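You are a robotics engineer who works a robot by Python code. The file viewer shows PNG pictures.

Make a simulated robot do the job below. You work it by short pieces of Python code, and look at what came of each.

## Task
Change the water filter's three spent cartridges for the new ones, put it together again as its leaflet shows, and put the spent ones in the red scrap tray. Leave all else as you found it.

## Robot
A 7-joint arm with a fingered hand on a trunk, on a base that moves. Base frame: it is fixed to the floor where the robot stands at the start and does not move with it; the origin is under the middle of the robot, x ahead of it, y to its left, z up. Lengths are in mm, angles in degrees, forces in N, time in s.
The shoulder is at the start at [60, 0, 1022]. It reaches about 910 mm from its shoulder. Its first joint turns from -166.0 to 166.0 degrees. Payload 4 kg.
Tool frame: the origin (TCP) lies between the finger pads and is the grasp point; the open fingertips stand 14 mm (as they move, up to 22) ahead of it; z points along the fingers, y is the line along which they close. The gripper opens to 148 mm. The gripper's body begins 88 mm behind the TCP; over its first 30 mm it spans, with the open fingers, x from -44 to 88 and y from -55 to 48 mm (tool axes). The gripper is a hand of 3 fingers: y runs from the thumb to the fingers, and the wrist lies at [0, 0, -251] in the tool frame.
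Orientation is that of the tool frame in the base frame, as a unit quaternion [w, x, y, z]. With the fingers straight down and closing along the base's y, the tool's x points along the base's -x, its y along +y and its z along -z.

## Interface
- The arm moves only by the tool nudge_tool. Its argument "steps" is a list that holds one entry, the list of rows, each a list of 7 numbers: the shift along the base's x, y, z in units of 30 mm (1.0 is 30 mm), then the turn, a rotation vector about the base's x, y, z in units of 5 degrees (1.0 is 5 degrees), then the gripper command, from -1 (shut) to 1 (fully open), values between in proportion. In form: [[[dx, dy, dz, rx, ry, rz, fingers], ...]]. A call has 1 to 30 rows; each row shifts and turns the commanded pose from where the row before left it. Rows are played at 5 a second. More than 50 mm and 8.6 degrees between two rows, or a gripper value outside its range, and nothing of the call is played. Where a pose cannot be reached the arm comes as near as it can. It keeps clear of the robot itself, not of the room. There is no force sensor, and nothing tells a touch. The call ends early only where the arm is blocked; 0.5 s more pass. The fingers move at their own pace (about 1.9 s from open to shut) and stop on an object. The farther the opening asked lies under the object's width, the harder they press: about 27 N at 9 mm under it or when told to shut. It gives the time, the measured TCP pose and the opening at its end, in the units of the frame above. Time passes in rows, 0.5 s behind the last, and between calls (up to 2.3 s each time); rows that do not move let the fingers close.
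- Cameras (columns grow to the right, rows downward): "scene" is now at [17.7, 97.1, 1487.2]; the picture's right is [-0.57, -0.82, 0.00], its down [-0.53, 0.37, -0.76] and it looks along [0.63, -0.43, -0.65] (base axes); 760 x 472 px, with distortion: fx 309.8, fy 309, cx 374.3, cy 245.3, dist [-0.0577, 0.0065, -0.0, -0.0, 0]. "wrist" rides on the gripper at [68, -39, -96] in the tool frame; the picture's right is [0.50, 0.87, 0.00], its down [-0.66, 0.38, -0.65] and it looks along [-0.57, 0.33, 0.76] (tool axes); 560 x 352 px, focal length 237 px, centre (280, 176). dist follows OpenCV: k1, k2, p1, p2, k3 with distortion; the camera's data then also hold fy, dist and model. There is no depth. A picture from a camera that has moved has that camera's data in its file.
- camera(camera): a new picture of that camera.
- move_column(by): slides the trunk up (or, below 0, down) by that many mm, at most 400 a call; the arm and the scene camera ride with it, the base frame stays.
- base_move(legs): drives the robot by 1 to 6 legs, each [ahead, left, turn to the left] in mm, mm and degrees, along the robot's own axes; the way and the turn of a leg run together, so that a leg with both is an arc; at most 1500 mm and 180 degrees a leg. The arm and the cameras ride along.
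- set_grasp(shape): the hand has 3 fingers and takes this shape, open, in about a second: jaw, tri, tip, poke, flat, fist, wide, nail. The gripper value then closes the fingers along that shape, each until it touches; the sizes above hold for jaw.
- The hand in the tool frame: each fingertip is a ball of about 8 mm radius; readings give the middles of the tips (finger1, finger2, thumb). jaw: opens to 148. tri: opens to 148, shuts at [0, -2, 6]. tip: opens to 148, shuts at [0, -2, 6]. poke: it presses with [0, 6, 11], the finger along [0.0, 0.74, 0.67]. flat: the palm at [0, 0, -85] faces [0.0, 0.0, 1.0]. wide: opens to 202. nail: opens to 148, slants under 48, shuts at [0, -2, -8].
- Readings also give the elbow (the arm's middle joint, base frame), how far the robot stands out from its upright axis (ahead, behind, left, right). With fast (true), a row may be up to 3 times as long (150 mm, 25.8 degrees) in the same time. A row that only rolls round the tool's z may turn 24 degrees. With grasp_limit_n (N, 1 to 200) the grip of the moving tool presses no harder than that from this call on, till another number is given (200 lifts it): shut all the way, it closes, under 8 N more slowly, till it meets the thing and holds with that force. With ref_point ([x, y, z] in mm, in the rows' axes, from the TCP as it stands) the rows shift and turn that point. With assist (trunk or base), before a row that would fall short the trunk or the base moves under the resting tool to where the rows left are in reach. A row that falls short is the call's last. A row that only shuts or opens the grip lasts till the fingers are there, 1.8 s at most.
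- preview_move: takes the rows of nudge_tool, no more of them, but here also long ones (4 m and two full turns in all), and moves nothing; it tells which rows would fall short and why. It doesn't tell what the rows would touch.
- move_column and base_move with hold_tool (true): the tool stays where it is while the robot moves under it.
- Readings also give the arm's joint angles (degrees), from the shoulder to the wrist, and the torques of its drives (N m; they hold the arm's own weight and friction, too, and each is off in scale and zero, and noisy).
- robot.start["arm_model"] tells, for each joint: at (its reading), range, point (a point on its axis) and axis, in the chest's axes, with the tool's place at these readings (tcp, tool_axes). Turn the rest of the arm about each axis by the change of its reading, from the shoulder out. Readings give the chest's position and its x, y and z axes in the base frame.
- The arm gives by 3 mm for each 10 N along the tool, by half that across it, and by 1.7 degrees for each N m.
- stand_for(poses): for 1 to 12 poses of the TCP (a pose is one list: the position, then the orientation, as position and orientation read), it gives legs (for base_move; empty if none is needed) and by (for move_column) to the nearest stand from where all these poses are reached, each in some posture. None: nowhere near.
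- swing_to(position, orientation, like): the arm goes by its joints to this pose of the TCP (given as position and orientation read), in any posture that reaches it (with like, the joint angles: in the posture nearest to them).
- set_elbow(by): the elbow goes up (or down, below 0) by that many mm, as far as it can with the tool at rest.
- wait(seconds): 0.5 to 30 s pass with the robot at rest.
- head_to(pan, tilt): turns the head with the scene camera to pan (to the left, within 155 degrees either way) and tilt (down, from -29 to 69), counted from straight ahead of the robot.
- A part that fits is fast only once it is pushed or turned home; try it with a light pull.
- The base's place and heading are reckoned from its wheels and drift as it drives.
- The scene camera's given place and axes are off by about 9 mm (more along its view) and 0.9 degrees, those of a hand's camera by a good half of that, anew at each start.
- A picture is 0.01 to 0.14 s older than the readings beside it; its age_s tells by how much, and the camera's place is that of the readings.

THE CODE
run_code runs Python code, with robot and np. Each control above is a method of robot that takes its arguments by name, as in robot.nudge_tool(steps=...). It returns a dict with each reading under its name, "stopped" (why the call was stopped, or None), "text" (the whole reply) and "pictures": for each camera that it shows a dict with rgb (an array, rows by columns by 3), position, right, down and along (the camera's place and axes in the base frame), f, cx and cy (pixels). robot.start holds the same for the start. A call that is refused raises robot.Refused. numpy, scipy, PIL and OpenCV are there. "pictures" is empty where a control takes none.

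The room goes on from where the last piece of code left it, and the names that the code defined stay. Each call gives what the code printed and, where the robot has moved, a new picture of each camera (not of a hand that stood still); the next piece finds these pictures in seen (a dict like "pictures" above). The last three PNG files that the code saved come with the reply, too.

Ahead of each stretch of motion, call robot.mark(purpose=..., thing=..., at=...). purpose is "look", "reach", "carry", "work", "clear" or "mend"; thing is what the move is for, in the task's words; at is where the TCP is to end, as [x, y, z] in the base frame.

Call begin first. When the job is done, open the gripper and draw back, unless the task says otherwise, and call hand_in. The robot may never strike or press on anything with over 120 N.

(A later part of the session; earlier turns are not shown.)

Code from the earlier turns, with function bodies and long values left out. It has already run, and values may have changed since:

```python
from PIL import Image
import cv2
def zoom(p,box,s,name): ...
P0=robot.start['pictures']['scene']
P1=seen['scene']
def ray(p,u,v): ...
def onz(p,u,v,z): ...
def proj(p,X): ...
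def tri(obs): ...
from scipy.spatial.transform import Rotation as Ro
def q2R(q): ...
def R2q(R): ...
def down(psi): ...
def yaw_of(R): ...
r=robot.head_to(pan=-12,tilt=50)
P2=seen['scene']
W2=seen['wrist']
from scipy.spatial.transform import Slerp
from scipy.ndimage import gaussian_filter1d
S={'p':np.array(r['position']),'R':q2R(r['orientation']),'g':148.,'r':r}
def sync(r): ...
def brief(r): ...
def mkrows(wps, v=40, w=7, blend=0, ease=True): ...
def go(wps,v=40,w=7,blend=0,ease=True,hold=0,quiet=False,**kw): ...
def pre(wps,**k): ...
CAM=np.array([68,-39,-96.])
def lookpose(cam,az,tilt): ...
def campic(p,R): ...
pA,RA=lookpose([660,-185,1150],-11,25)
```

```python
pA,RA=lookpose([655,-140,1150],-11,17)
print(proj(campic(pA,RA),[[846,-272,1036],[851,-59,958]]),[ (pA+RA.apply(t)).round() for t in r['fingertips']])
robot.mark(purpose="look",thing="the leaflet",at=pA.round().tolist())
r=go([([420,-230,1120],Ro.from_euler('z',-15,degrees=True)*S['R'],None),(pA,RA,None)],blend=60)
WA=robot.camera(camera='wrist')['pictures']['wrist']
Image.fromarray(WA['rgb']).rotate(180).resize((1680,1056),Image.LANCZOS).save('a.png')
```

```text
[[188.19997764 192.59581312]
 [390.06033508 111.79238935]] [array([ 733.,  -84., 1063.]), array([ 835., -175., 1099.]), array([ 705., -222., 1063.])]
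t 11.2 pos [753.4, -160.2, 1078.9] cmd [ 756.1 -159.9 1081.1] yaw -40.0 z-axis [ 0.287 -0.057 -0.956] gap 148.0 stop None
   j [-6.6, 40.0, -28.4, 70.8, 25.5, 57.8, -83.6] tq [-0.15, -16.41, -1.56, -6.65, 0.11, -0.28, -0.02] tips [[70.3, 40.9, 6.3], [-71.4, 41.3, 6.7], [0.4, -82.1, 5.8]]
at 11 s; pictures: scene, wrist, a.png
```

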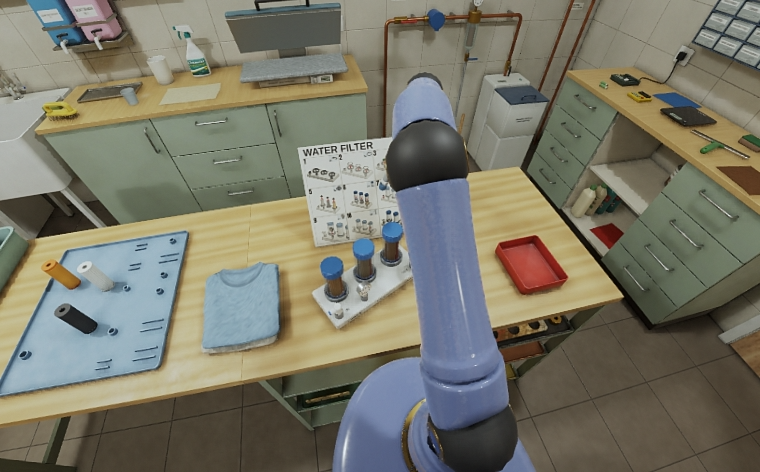

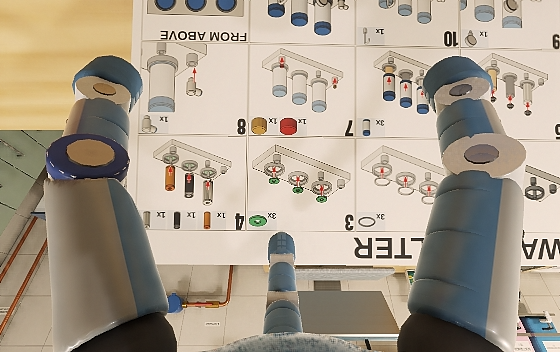

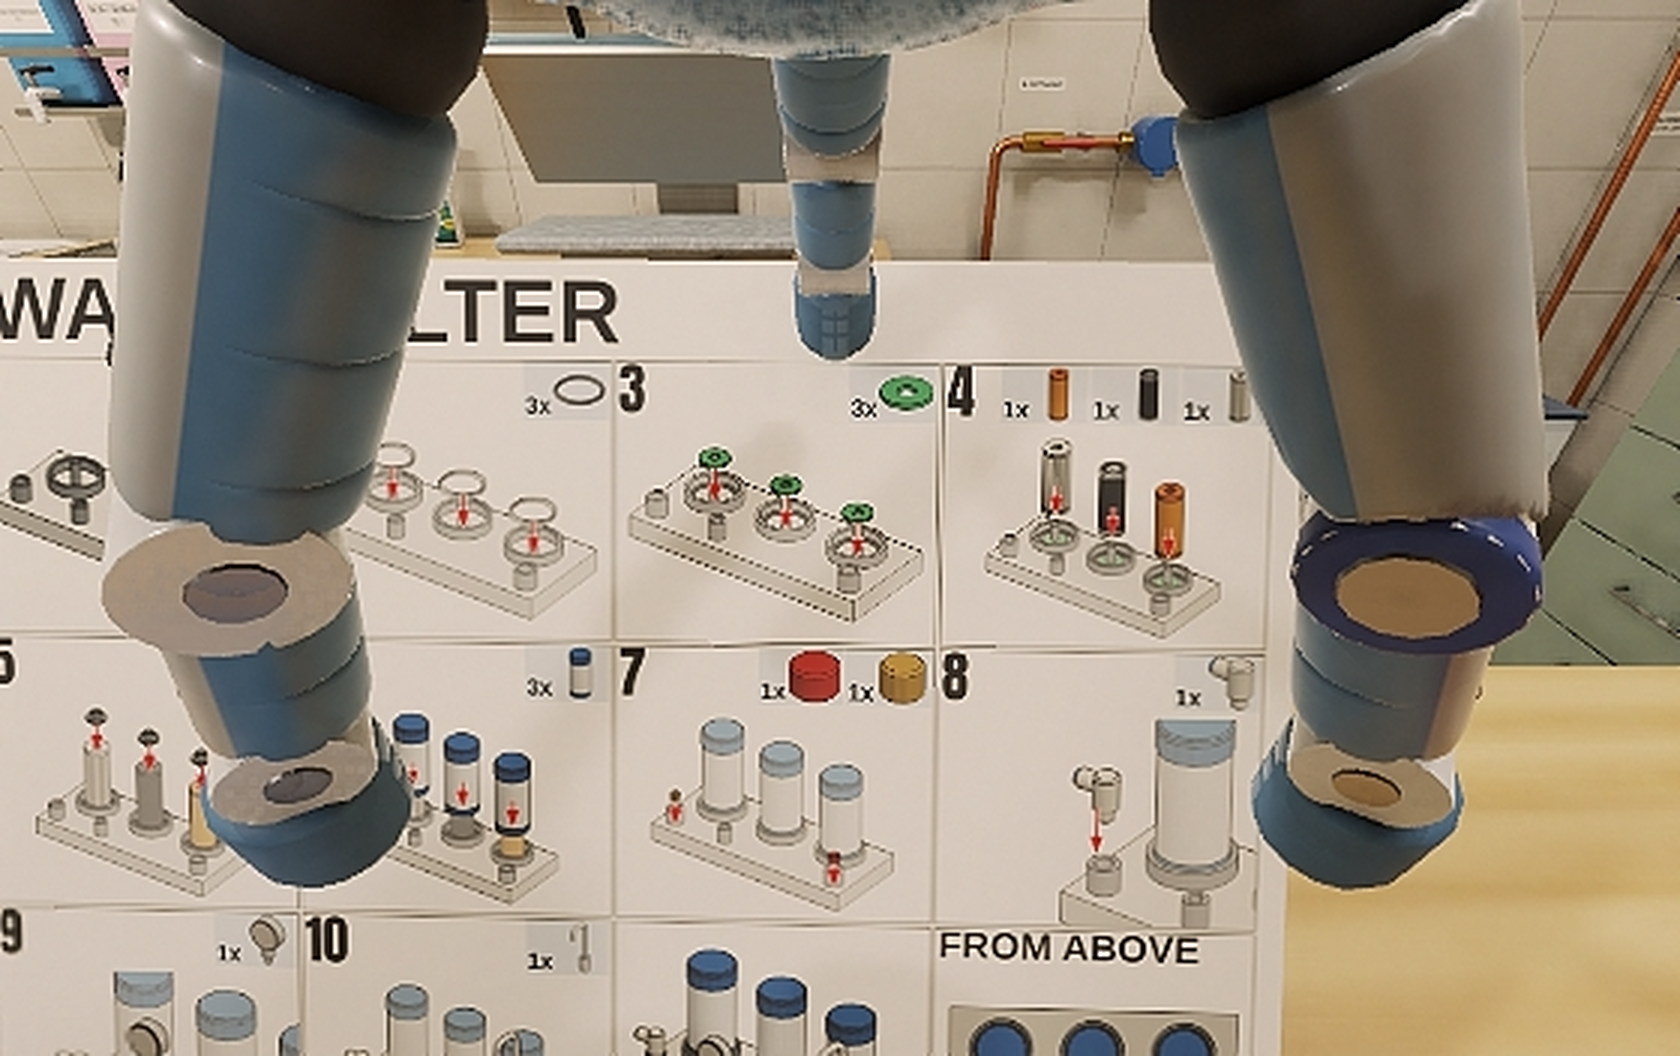

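```python
A=np.array(Image.fromarray(WA['rgb']).rotate(180))
zoom(A,(310,115,425,215),9,'a.png')
zoom(A,(0,210,210,310),7,'b.png')
zoom(A,(110,115,315,215),7,'c.png')
print({a:b for a,b in WA.items() if a!='rgb'}); print(r['text'])
```

```text
{'position': array([ 653.4, -141.3, 1148.4]), 'right': array([ 0.1912,  0.9815, -0.0017]), 'down': array([ 0.5227, -0.1003,  0.8466]), 'along': array([ 0.8308, -0.1628, -0.5321]), 'f': 237.3, 'cx': 280.0, 'cy': 176.0, 'age_s': 0.024}
time: 11.2
position: [753.4, -160.2, 1078.9]
orientation: [0.146, 0.347, 0.926, 0.024]
finger_gap: 148.0
shape: jaw
fingertips: [[70.3, 40.9, 6.3], [-71.4, 41.3, 6.7], [0.4, -82.1, 5.8]]
joint angles: [-6.6, 40.0, -28.4, 70.8, 25.5, 57.8, -83.6]
joint torques: [-0.15, -16.41, -1.56, -6.65, 0.11, -0.28, -0.02]
elbow: [405.4, 11.8, 1377.9]
joints allow a turn about the tool's z of: [270.0, -130.0]
trunk travel left (down, up): [-574.0, 16.0]
robot x, y, heading: [105.8, 57.5, -10.3]
stands out: [768.0, 353.0, 323.0, 295.0]
chest position: [106.4, 57.3, 1139.2]
chest axes: [[0.9833, -0.1819, -0.0001], [0.1819, 0.9833, 0.0], [0.0001, 0.0, 1.0]]
head pan, tilt: [-12.1, 49.9]
at 11 s; pictures: a.png, b.png, c.png
```

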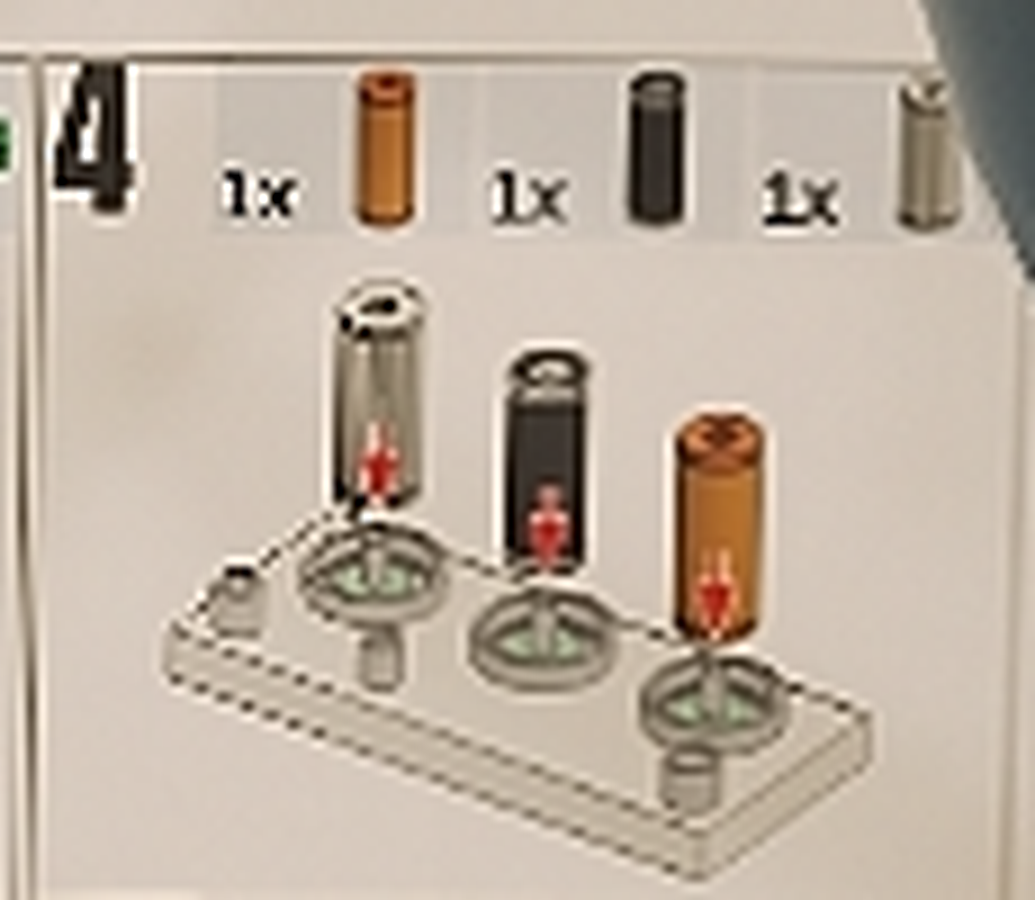

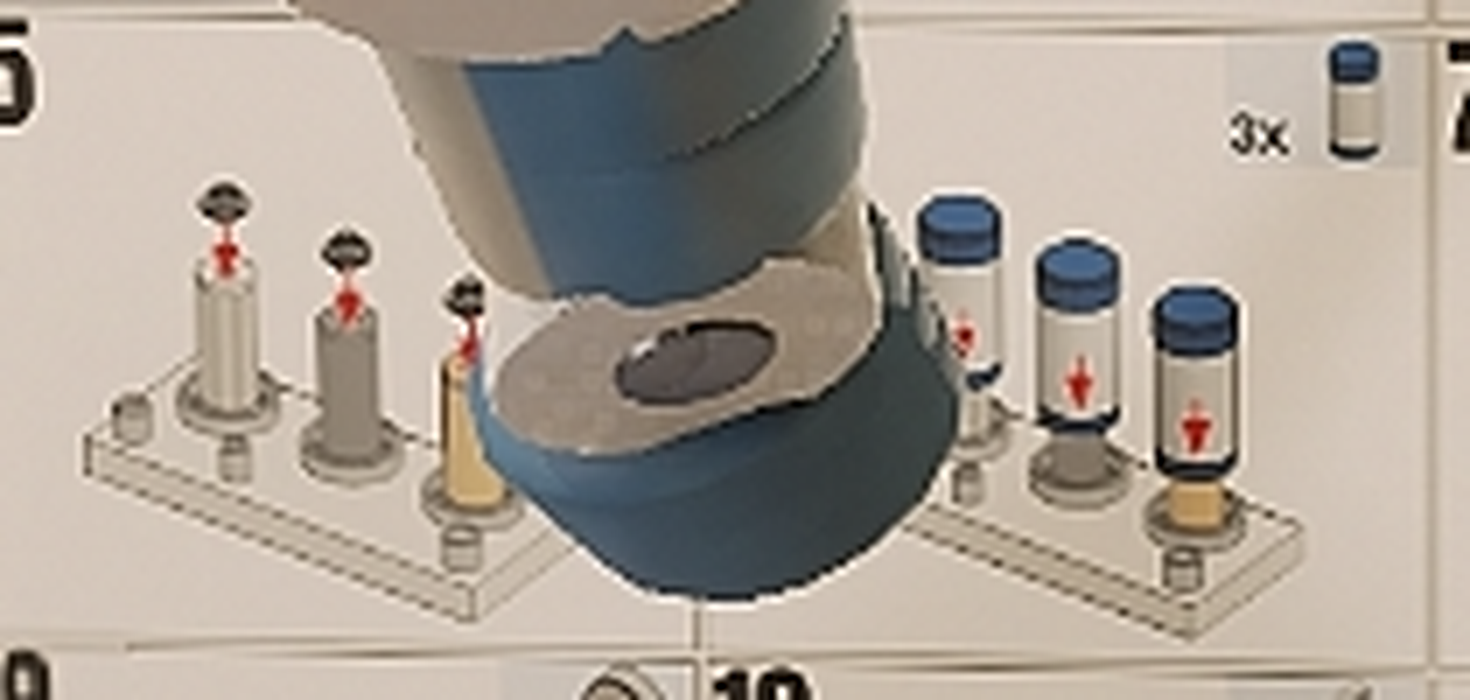

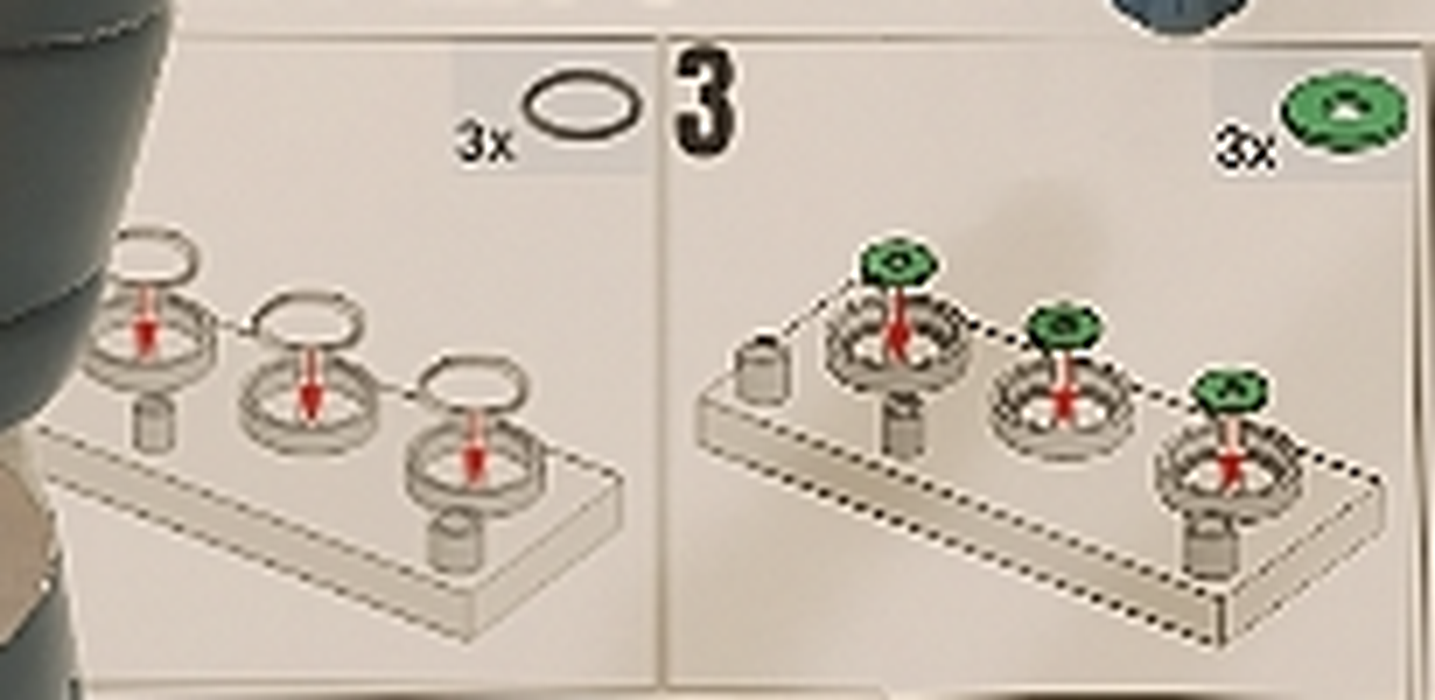

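```python
sync(r)
VIEWS={}
def snap(name,cam='wrist',scale=3,save=None):
    q=robot.camera(camera=cam);p=q['pictures'][cam];p=dict(p);p['tcp']=np.array(q.get('position',S['r']['position']));p['quat']=q.get('orientation',S['r']['orientation']);p['tips']=q.get('fingertips');VIEWS[name]=p
    if save: Image.fromarray(p['rgb']).resize((int(p['rgb'].shape[1]*scale),int(p['rgb'].shape[0]*scale)),Image.LANCZOS).save(save)
    return p
PSI=-13.3
robot.mark(purpose="reach",thing="the right housing",at=[657,-77,975])
r=go([([635,-65,1075],down(PSI),148)],v=35,w=6)
snap('a1',save='a.png');print(VIEWS['a1']['tcp'],VIEWS['a1']['quat'])
```

```text
t 13.3 pos [636.1, -66.6, 1074.2] cmd [ 635.  -65. 1075.] yaw -13.3 z-axis [ 0.     0.002 -1.   ] gap 148.0 stop None
   j [-16.0, 26.8, -25.8, 90.0, 12.5, 66.0, -99.7] tq [0.03, -13.78, -1.18, -6.28, 0.04, 0.07, -0.02] tips [[70.3, 40.9, 6.3], [-71.4, 41.3, 6.7], [0.4, -82.1, 5.8]]
[ 636.1  -66.6 1074.2] [0.0, 0.116, 0.993, 0.001]
at 13 s; pictures: scene, wrist, a.png
```

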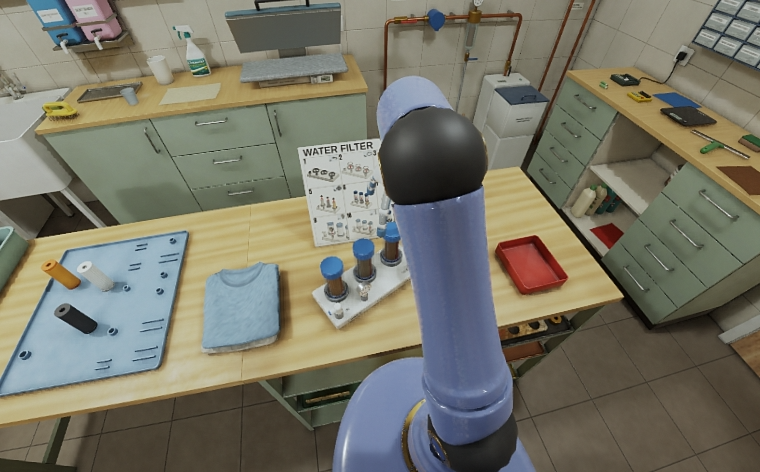

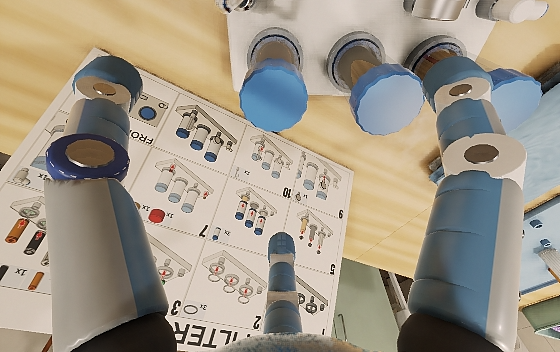

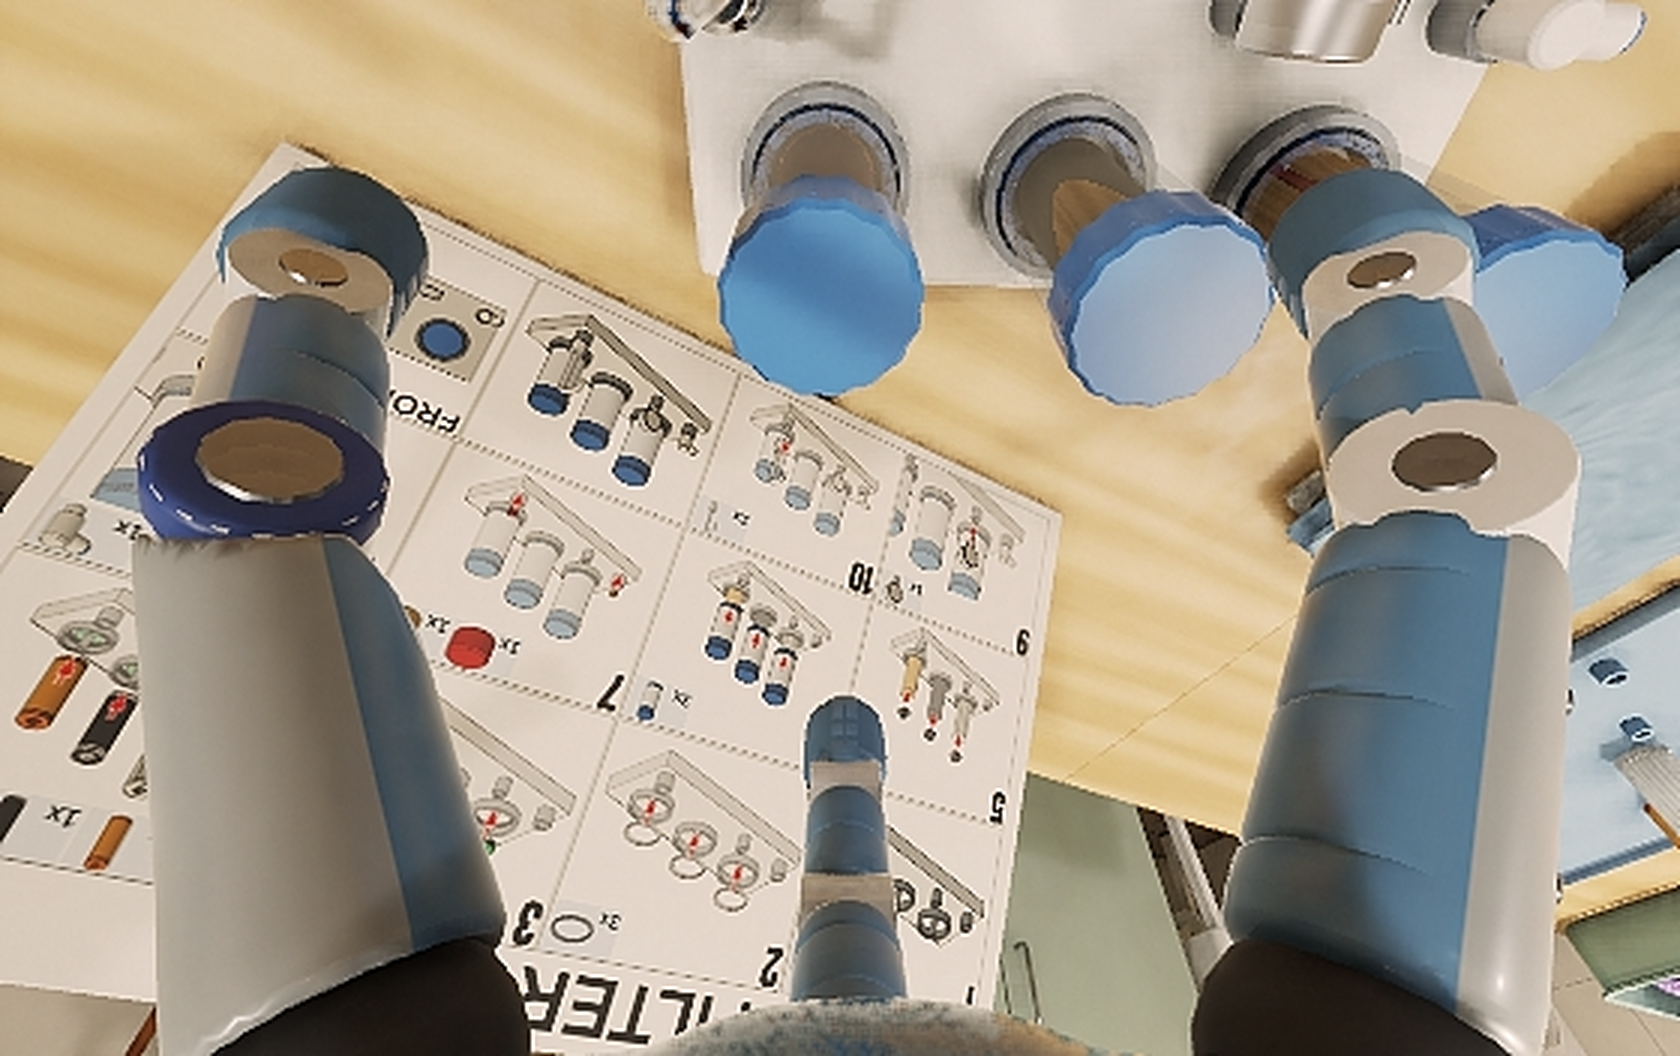

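```python
from scipy.optimize import least_squares
def px(pts,s=3,o=(0,0)): return [((u+.5)/s-.5+o[0],(v+.5)/s-.5+o[1]) for u,v in pts]
def circ(p,pts,z):
    X=np.array([onz(p,u,v,z) for u,v in pts])[:,:2]
    f=lambda q:np.linalg.norm(X-q[:2],axis=1)-q[2]
    s=least_squares(f,[*X.mean(0),20]);return s.x.round(1),np.abs(s.fun).max().round(1)
def overlay(p,circles,box=None,s=4,name='a.png',pts=()):
    if box is None: box=(0,0,p['rgb'].shape[1],p['rgb'].shape[0])
    im=np.array(Image.fromarray(p['rgb']).crop(box).resize((int((box[2]-box[0])*s),int((box[3]-box[1])*s)),Image.LANCZOS))
    a=np.linspace(0,2*np.pi,48,endpoint=False)
    for c in circles:
        X=np.stack([c[0]+c[3]*np.cos(a),c[1]+c[3]*np.sin(a),np.full_like(a,c[2])],1)
        for u,v in (proj(p,X)-box[:2]+.5)*s-.5: cv2.circle(im,(int(round(u)),int(round(v))),1,c[4] if len(c)>4 else (255,0,0),-1)
    for X in pts:
        u,v=(proj(p,X)[0]-box[:2]+.5)*s-.5;cv2.drawMarker(im,(int(round(u)),int(round(v))),(0,255,0),cv2.MARKER_CROSS,10,1)
    Image.fromarray(im).save(name)
a1=VIEWS['a1']
capR=px([(720,290),(923,285),(820,198),(822,395),(752,228),(893,226),(748,362),(895,358)])
capM=px([(1066,325),(1275,295),(1190,216),(1148,405),(1108,245),(1252,238),(1085,382),(1232,370)])
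for z in (975,985,995): print(z,circ(a1,capR,z),circ(a1,capM,z))
colR=px([(741,175),(909,170),(827,82),(765,112),(887,110)])
colM=px([(981,205),(1156,170),(1080,93),(1012,123),(1135,117),(1000,253)])
colL=px([(1213,190),(1400,155),(1330,105),(1260,130),(1380,123)])
for z in (855,865,875): print(z,circ(a1,colR,z),circ(a1,colM,z),circ(a1,colL,z))
print(tri([(P0,291,239),(P1,540.5,247),(P2,392.5,229),(a1,273.5,98)]))
print('leaflet BR',tri([(P0,353.5,238.5),(P1,602.5,285),(P2,443,227),(a1,95,47.5),(W2,197,254)]))
print('faucet top',tri([(P0,322,239),(P1,568,263.5),(P2,420,236)]),'foot',tri([(P0,322,277),(P1,547,301),(P2,414,267)]),'spout',tri([(P0,329,251),(P1,574.5,283),(P2,430,249)]))
print('gauge',tri([(P0,266,303),(P1,482,288),(P2,364,290)]),'valve',tri([(P0,235,324),(P1,448,289),(P2,337.5,307)]))
```

```text
975 (array([644.3, -70. ,  28.7]), np.float64(1.2)) (array([619.5,  27.1,  29.1]), np.float64(1.5))
985 (array([640.1, -71. ,  27.3]), np.float64(1.2)) (array([616.5,  21.2,  27.6]), np.float64(1.4))
995 (array([635.8, -72. ,  25.8]), np.float64(1.1)) (array([613.6,  15.2,  26.1]), np.float64(1.4))
855 (array([643.1, -70.9,  34.5]), np.float64(0.6)) (array([618.2,  25.8,  35.3]), np.float64(0.9)) (array([597. , 122.4,  38.8]), np.float64(1.1))
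865 (array([640.5, -71.5,  33.4]), np.float64(0.5)) (array([616.4,  22.1,  34.2]), np.float64(0.9)) (array([595.9, 115.7,  37.6]), np.float64(1.0))
875 (array([637.9, -72.1,  32.4]), np.float64(0.5)) (array([614.6,  18.5,  33. ]), np.float64(0.8)) (array([594.8, 109. ,  36.3]), np.float64(1.0))
(array([ 635.79509318,  -70.14624247, 1002.56809905]), [array([-2. , -1.4]), array([2.5, 2.3]), array([0.7, 1.9]), array([2.1, 8.1])])
leaflet BR (array([ 707.17438473, -293.29364544,  844.20838684]), [array([-0.8,  1.3]), array([-0.1,  3.7]), array([0.4, 2.8]), array([-3.1,  7.7]), array([-1.9,  4.6])])
faucet top (array([ 611.12685095, -136.79606997,  984.37195945]), [array([-3.9, -0.2]), array([3.7, 3.8]), array([-0.2, -1.2])]) foot (array([ 594.35608434, -122.49995269,  869.61324393]), [array([-0.9, -1.1]), array([0.6, 1.8]), array([-0.3, -0.1])]) spout (array([ 563.36557589, -139.47079794,  977.9778011 ]), [array([-1. , -0.7]), array([1.5, 1.7]), array([-0.8, -0. ])])
gauge (array([552.39492845,  46.25299775, 914.66447897]), [array([-2.4, -0.9]), array([1.3, 2.8]), array([-0.2, -0.6])]) valve (array([531.83577347, 124.81604536, 914.01353792]), [array([-1.9, -0.5]), array([1.4, 2. ]), array([-0.5, -0.4])])
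at 13 s; pictures: none, as the robot has not moved
```

```python
robot.mark(purpose="reach",thing="the right housing",at=[640,-71,978])
r=go([([639.5,-70,1025],None,90)],v=20)
a2=snap('a2',save='a.png')
```

```text
t 14.9 pos [641.5, -69.4, 1026.2] cmd [ 639.5  -70.  1025. ] yaw -13.3 z-axis [ 0.     0.002 -1.   ] gap 87.7 stop None
   j [-15.7, 31.3, -26.0, 92.4, 15.5, 59.8, -102.0] tq [-0.06, -13.86, -1.43, -6.27, -0.14, 0.14, -0.03] tips [[39.4, 23.1, 6.2], [-39.1, 22.9, 5.5], [-0.4, -54.2, 5.6]]
at 15 s; pictures: scene, wrist, a.png
```

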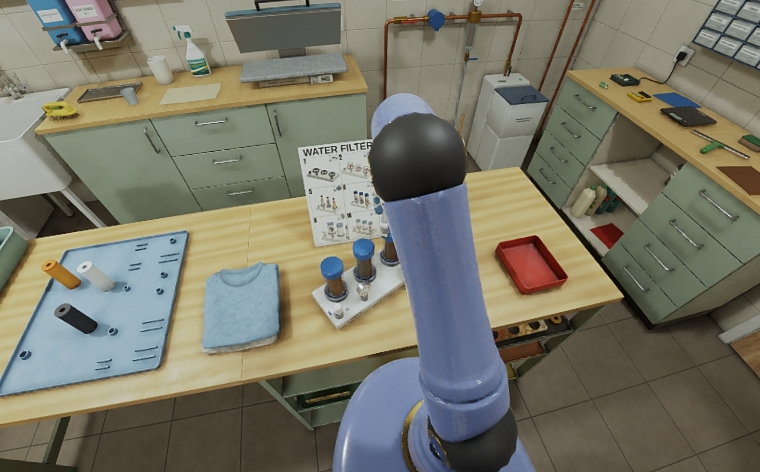

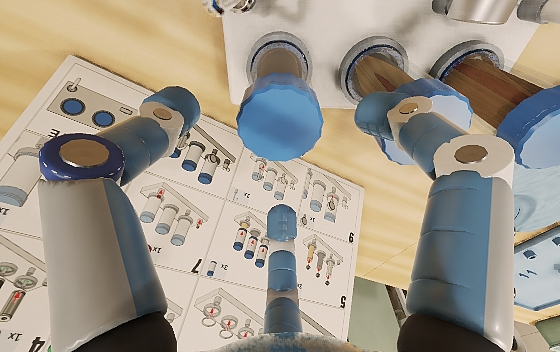

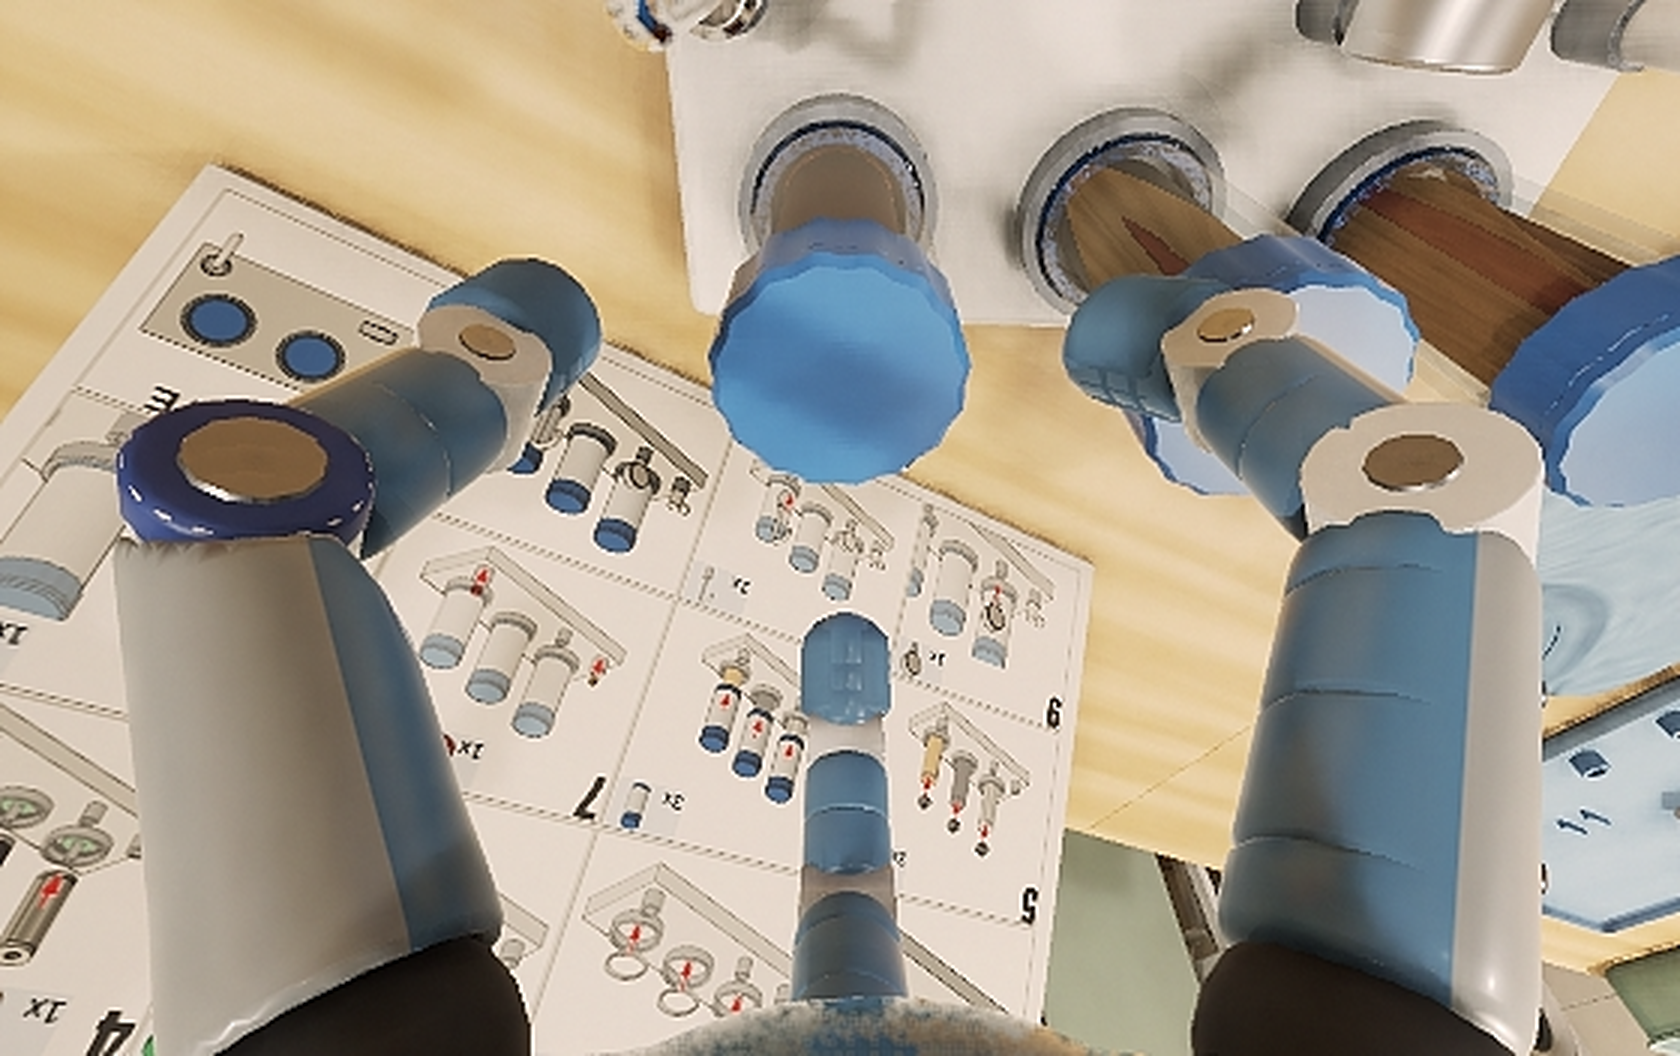

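```python
capR2=px([(711,370),(969,365),(835,252),(838,483),(750,285),(930,287),(745,445),(935,445)])
for z in (980,985,990,995): print(z,circ(a1,capR,z),circ(a2,capR2,z))
colR2=px([(739,205),(937,200),(838,94),(768,125),(908,125)])
colM2=px([(1019,235),(1225,185),(1140,108),(1060,140),(1200,133),(1045,292)])
for z in (855,865,875): print(z,circ(a1,colR,z),circ(a2,colR2,z),circ(a1,colM,z),circ(a2,colM2,z))
for v in (a1,a2):
    R=q2R(v['quat']);print(R.inv().apply(v['position']-v['tcp']),R.inv().apply(v['right']),R.inv().apply(v['along']))
R=q2R(a2['quat'])
overlay(a2,[(641,-71,987,27),(641,-71,967,27),(641,-71,866,33.5),(617,22,866,33.5)],box=(120,0,480,260),s=4,pts=[a2['tcp']+R.apply(t) for t in S['r']['fingertips']])
print(tri([(a1,95,47.5),(a2,72,54.5)]),tri([(a1,353,170),(a2,364,188)]))
```

```text
980 (array([642.2, -70.5,  28. ]), np.float64(1.2)) (array([641.2, -68.2,  28.7]), np.float64(0.2))
985 (array([640.1, -71. ,  27.3]), np.float64(1.2)) (array([638.6, -69. ,  27.7]), np.float64(0.2))
990 (array([637.9, -71.5,  26.5]), np.float64(1.1)) (array([635.9, -69.8,  26.7]), np.float64(0.2))
995 (array([635.8, -72. ,  25.8]), np.float64(1.1)) (array([633.2, -70.6,  25.7]), np.float64(0.2))
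855 (array([643.1, -70.9,  34.5]), np.float64(0.6)) (array([641.7, -68.7,  35.3]), np.float64(0.1)) (array([618.2,  25.8,  35.3]), np.float64(0.9)) (array([615.8,  29.2,  35.3]), np.float64(1.1))
865 (array([640.5, -71.5,  33.4]), np.float64(0.5)) (array([638.8, -69.6,  34. ]), np.float64(0.1)) (array([616.4,  22.1,  34.2]), np.float64(0.9)) (array([613.9,  24.7,  34. ]), np.float64(1.1))
875 (array([637.9, -72.1,  32.4]), np.float64(0.5)) (array([635.9, -70.4,  32.7]), np.float64(0.1)) (array([614.6,  18.5,  33. ]), np.float64(0.8)) (array([612. ,  20.2,  32.7]), np.float64(1.1))
[ 67.50207783 -39.01669585 -96.86205105] [0.50035079 0.86588819 0.00103664] [-0.56679983  0.3266342   0.75631897]
[ 69.55833742 -38.57905986 -96.76070399] [4.99984837e-01 8.66079680e-01 3.69382475e-05] [-0.56622119  0.32690739  0.75671964]
(array([ 709.70234747, -307.98159209,  811.31188636]), [array([-0.2, -0.3]), array([0.2, 0.3])]) (array([767.37086423, 101.60835185, 863.79628733]), [array([ 0.7, -0.4]), array([-0.7,  0.4])])
at 15 s; pictures: a.png
```

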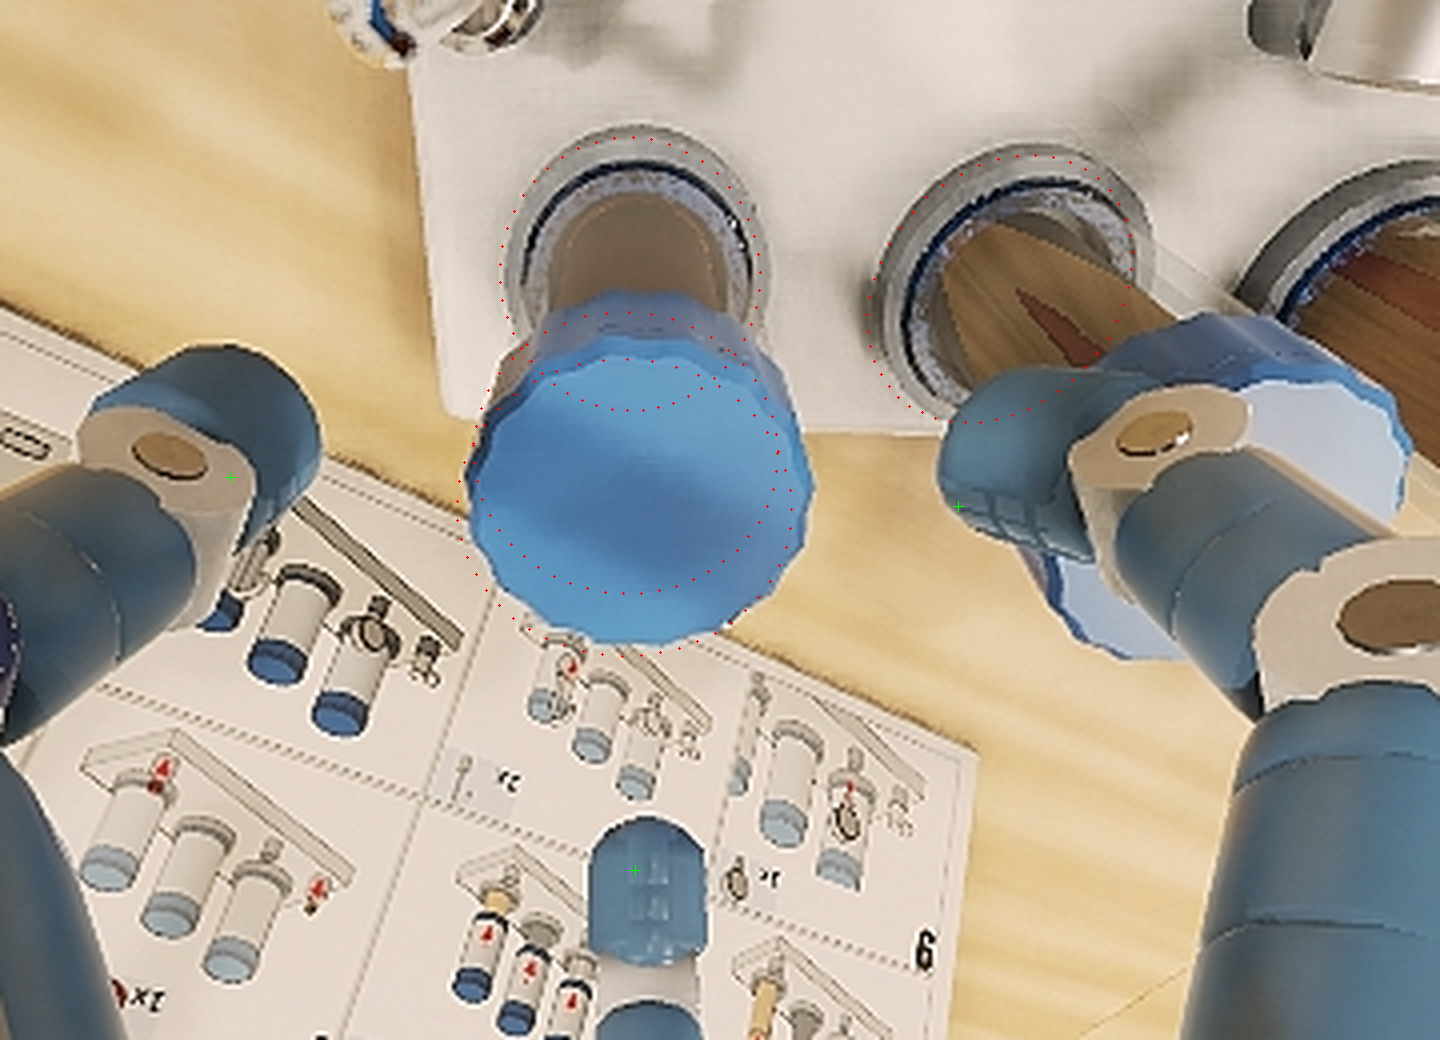

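```python
print(a1['tips'],a2['tips'])
q=robot.camera(camera='wrist');print(q['text'])
def tippic(p,tips,name,box=(40,30,520,290),s=3):
    c=campic(np.zeros(3),Ro.identity());im=np.array(Image.fromarray(p['rgb']).crop(box).resize(((box[2]-box[0])*s,(box[3]-box[1])*s),Image.LANCZOS))
    for t in tips:
        t=np.array(t);d=t-c['position'];d/=np.linalg.norm(d);e1=np.cross(d,[0,0,1]);e1/=np.linalg.norm(e1);e2=np.cross(d,e1)
        a=np.linspace(0,2*np.pi,60)[:,None]
        for u,v in (proj(c,t+8*(np.cos(a)*e1+np.sin(a)*e2))-box[:2]+.5)*s-.5: cv2.circle(im,(int(u),int(v)),1,(255,0,0),-1)
    Image.fromarray(im).save(name)
tippic(a1,a1['tips'],'a.png');tippic(a2,a2['tips'],'b.png')
```

```text
None None
taken
Traceback (most recent call last):
  File "code16", line 11, in <module>
    tippic(a1,a1['tips'],'a.png');tippic(a2,a2['tips'],'b.png')
    ~~~~~~^^^^^^^^^^^^^^^^^^^^^^^
  File "code16", line 6, in tippic
    for t in tips:
             ^^^^
TypeError: 'NoneType' object is not iterable
at 15 s; pictures: none, as the robot has not moved
```

```python
tippic(a1,[[70.3,40.9,6.3],[-71.4,41.3,6.7],[0.4,-82.1,5.8]],'a.png');tippic(a2,S['r']['fingertips'],'b.png')
print(q.keys()); print(robot.preview_move(steps=[[[0,0,0,0,0,0,90/74-1]]])['text'])
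```

```text
dict_keys(['stopped', 'text', 'taken', 'pictures'])
every row is in reach
fingertips at the last pose, as now bent (base frame): [[608.0, -38.0, 1020.0], [686.0, -56.0, 1020.0], [629.0, -122.0, 1020.0]]
at 15 s; pictures: scene, wrist, a.png, b.png
```

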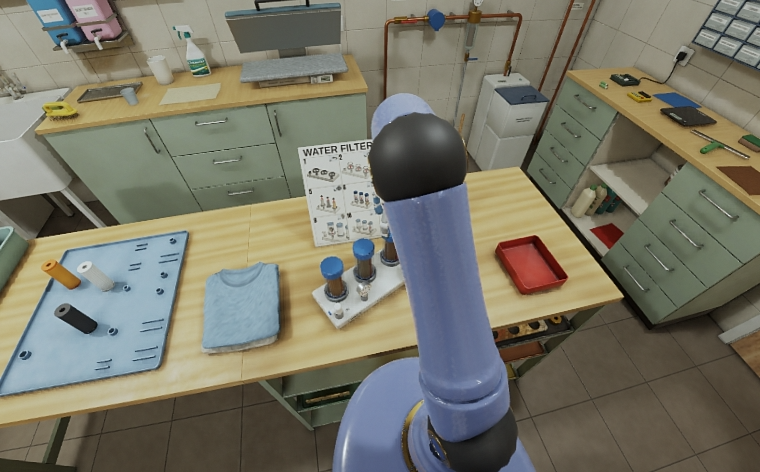

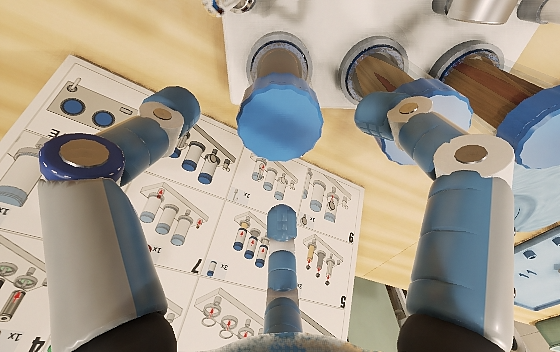

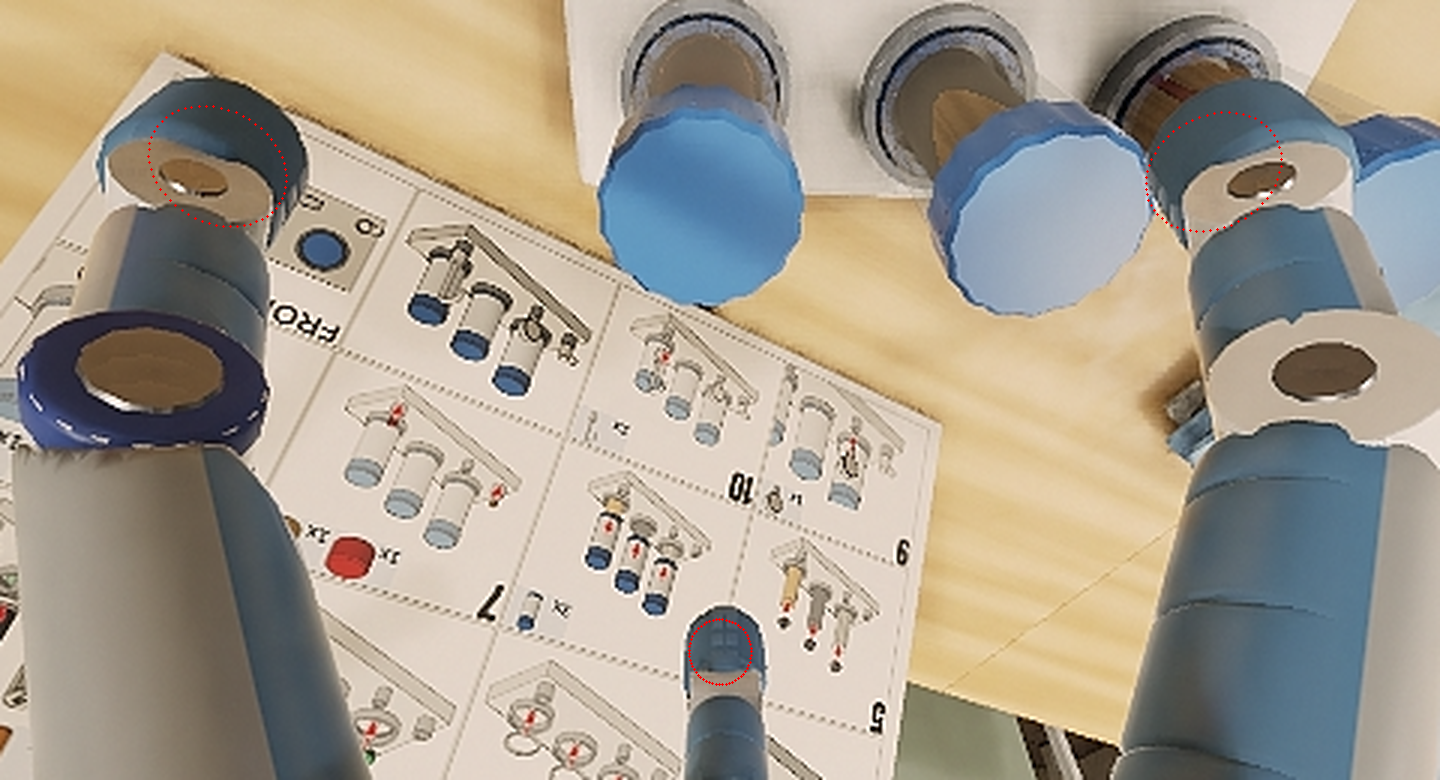

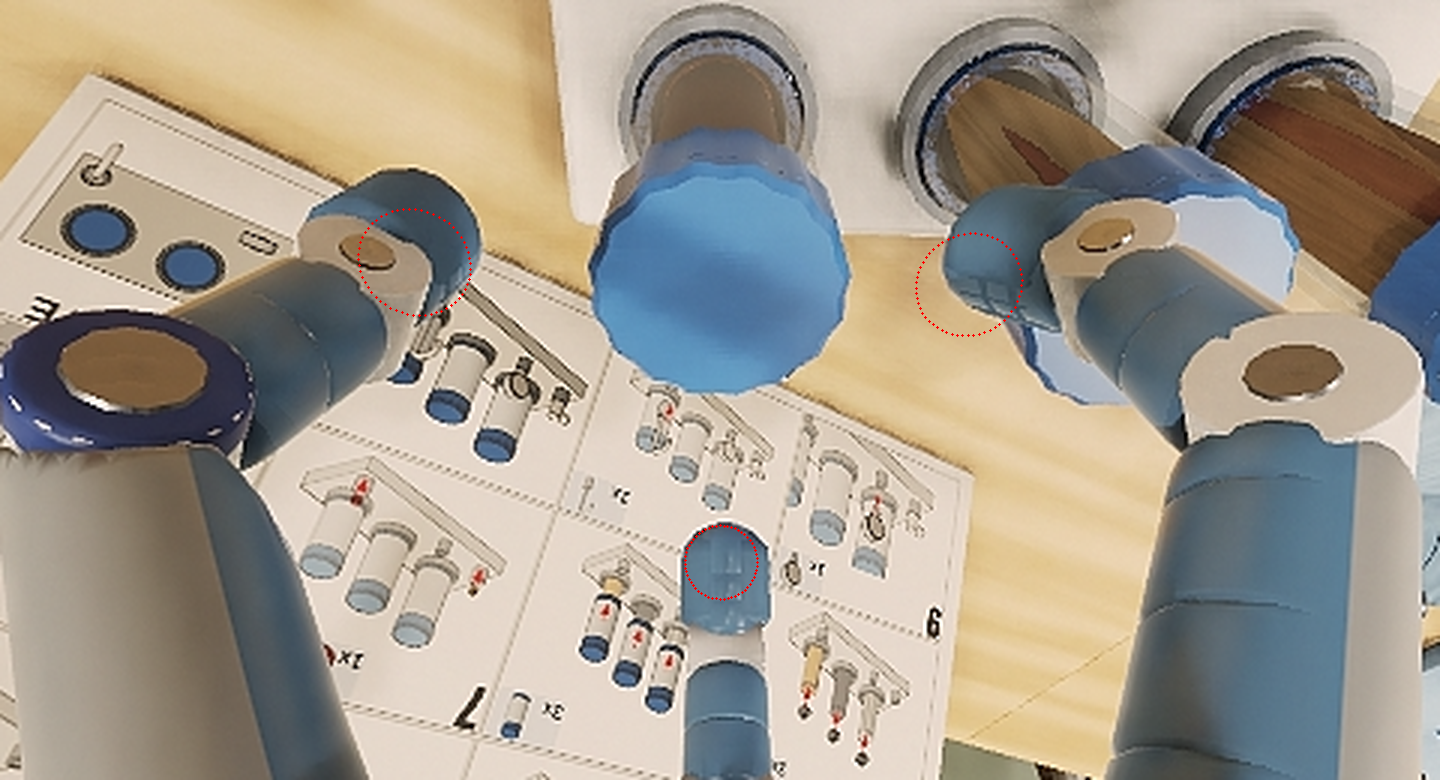

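```python
def snap(name,cam='wrist',scale=3,save=None):
    q=robot.camera(camera=cam);p=dict(q['pictures'][cam]);p['tcp']=np.array(S['r']['position']);p['quat']=S['r']['orientation'];p['tips']=S['r']['fingertips'];p['cp']=S['p'].copy();p['cR']=S['R'];VIEWS[name]=p
    if save: Image.fromarray(p['rgb']).resize((int(p['rgb'].shape[1]*scale),int(p['rgb'].shape[0]*scale)),Image.LANCZOS).save(save)
    return p
a1['cp']=np.array([635,-65,1075.]);a1['cR']=down(PSI);a2['cp']=np.array([639.5,-70,1025.]);a2['cR']=down(PSI)
WA=dict(WA);WA['cp']=np.array([753.4,-160.2,1078.9]);WA['cR']=RA
def grip(g,n=None,rows=1,quiet=False):
    kw={} if n is None else {'grasp_limit_n':n}
    r=robot.nudge_tool(steps=[[[0,0,0,0,0,0,float(np.clip(g/74-1,-1,1))]]*rows],**kw);S['g']=g;S['r']=r
    if not quiet: brief(r)
    return r
def tipcircle(r):
    T=np.array(r['fingertips'])[:,:2];A=2*(T[1:]-T[0]);b=(T[1:]**2).sum(1)-(T[0]**2).sum();c=np.linalg.solve(A,b)
    return c.round(1),round(float(np.linalg.norm(T[0]-c)),1)
r=go([([641,-70,984],None,84)],v=15)
a3=snap('a3',save='a.png')
r=grip(0,10);print(tipcircle(r))
a4=snap('a4',save='b.png')
```

```text
t 16.4 pos [644.0, -69.8, 985.3] cmd [641. -70. 984.] yaw -13.3 z-axis [ 0.     0.002 -1.   ] gap 84.8 stop None
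   j [-14.4, 34.8, -24.2, 94.8, 16.9, 54.1, -103.2] tq [0.07, -14.44, -1.24, -5.51, 0.03, -0.03, -0.03] tips [[43.6, 26.2, 5.8], [-44.1, 24.8, 5.8], [0.1, -49.3, 6.3]]
t 18.3 pos [644.1, -69.8, 985.1] cmd [641. -70. 984.] yaw -13.3 z-axis [ 0.     0.002 -1.   ] gap 53.6 stop None
   j [-14.4, 34.8, -24.2, 94.8, 16.9, 54.1, -103.2] tq [-0.16, -14.71, -1.43, -5.79, -0.03, -0.07, -0.03] tips [[30.3, 17.0, 6.0], [-27.2, 16.4, 5.8], [0.6, -36.5, 6.2]]
(array([ 1.7, -2.1]), 34.4)
at 18 s; pictures: scene, wrist, a.png, b.png
```

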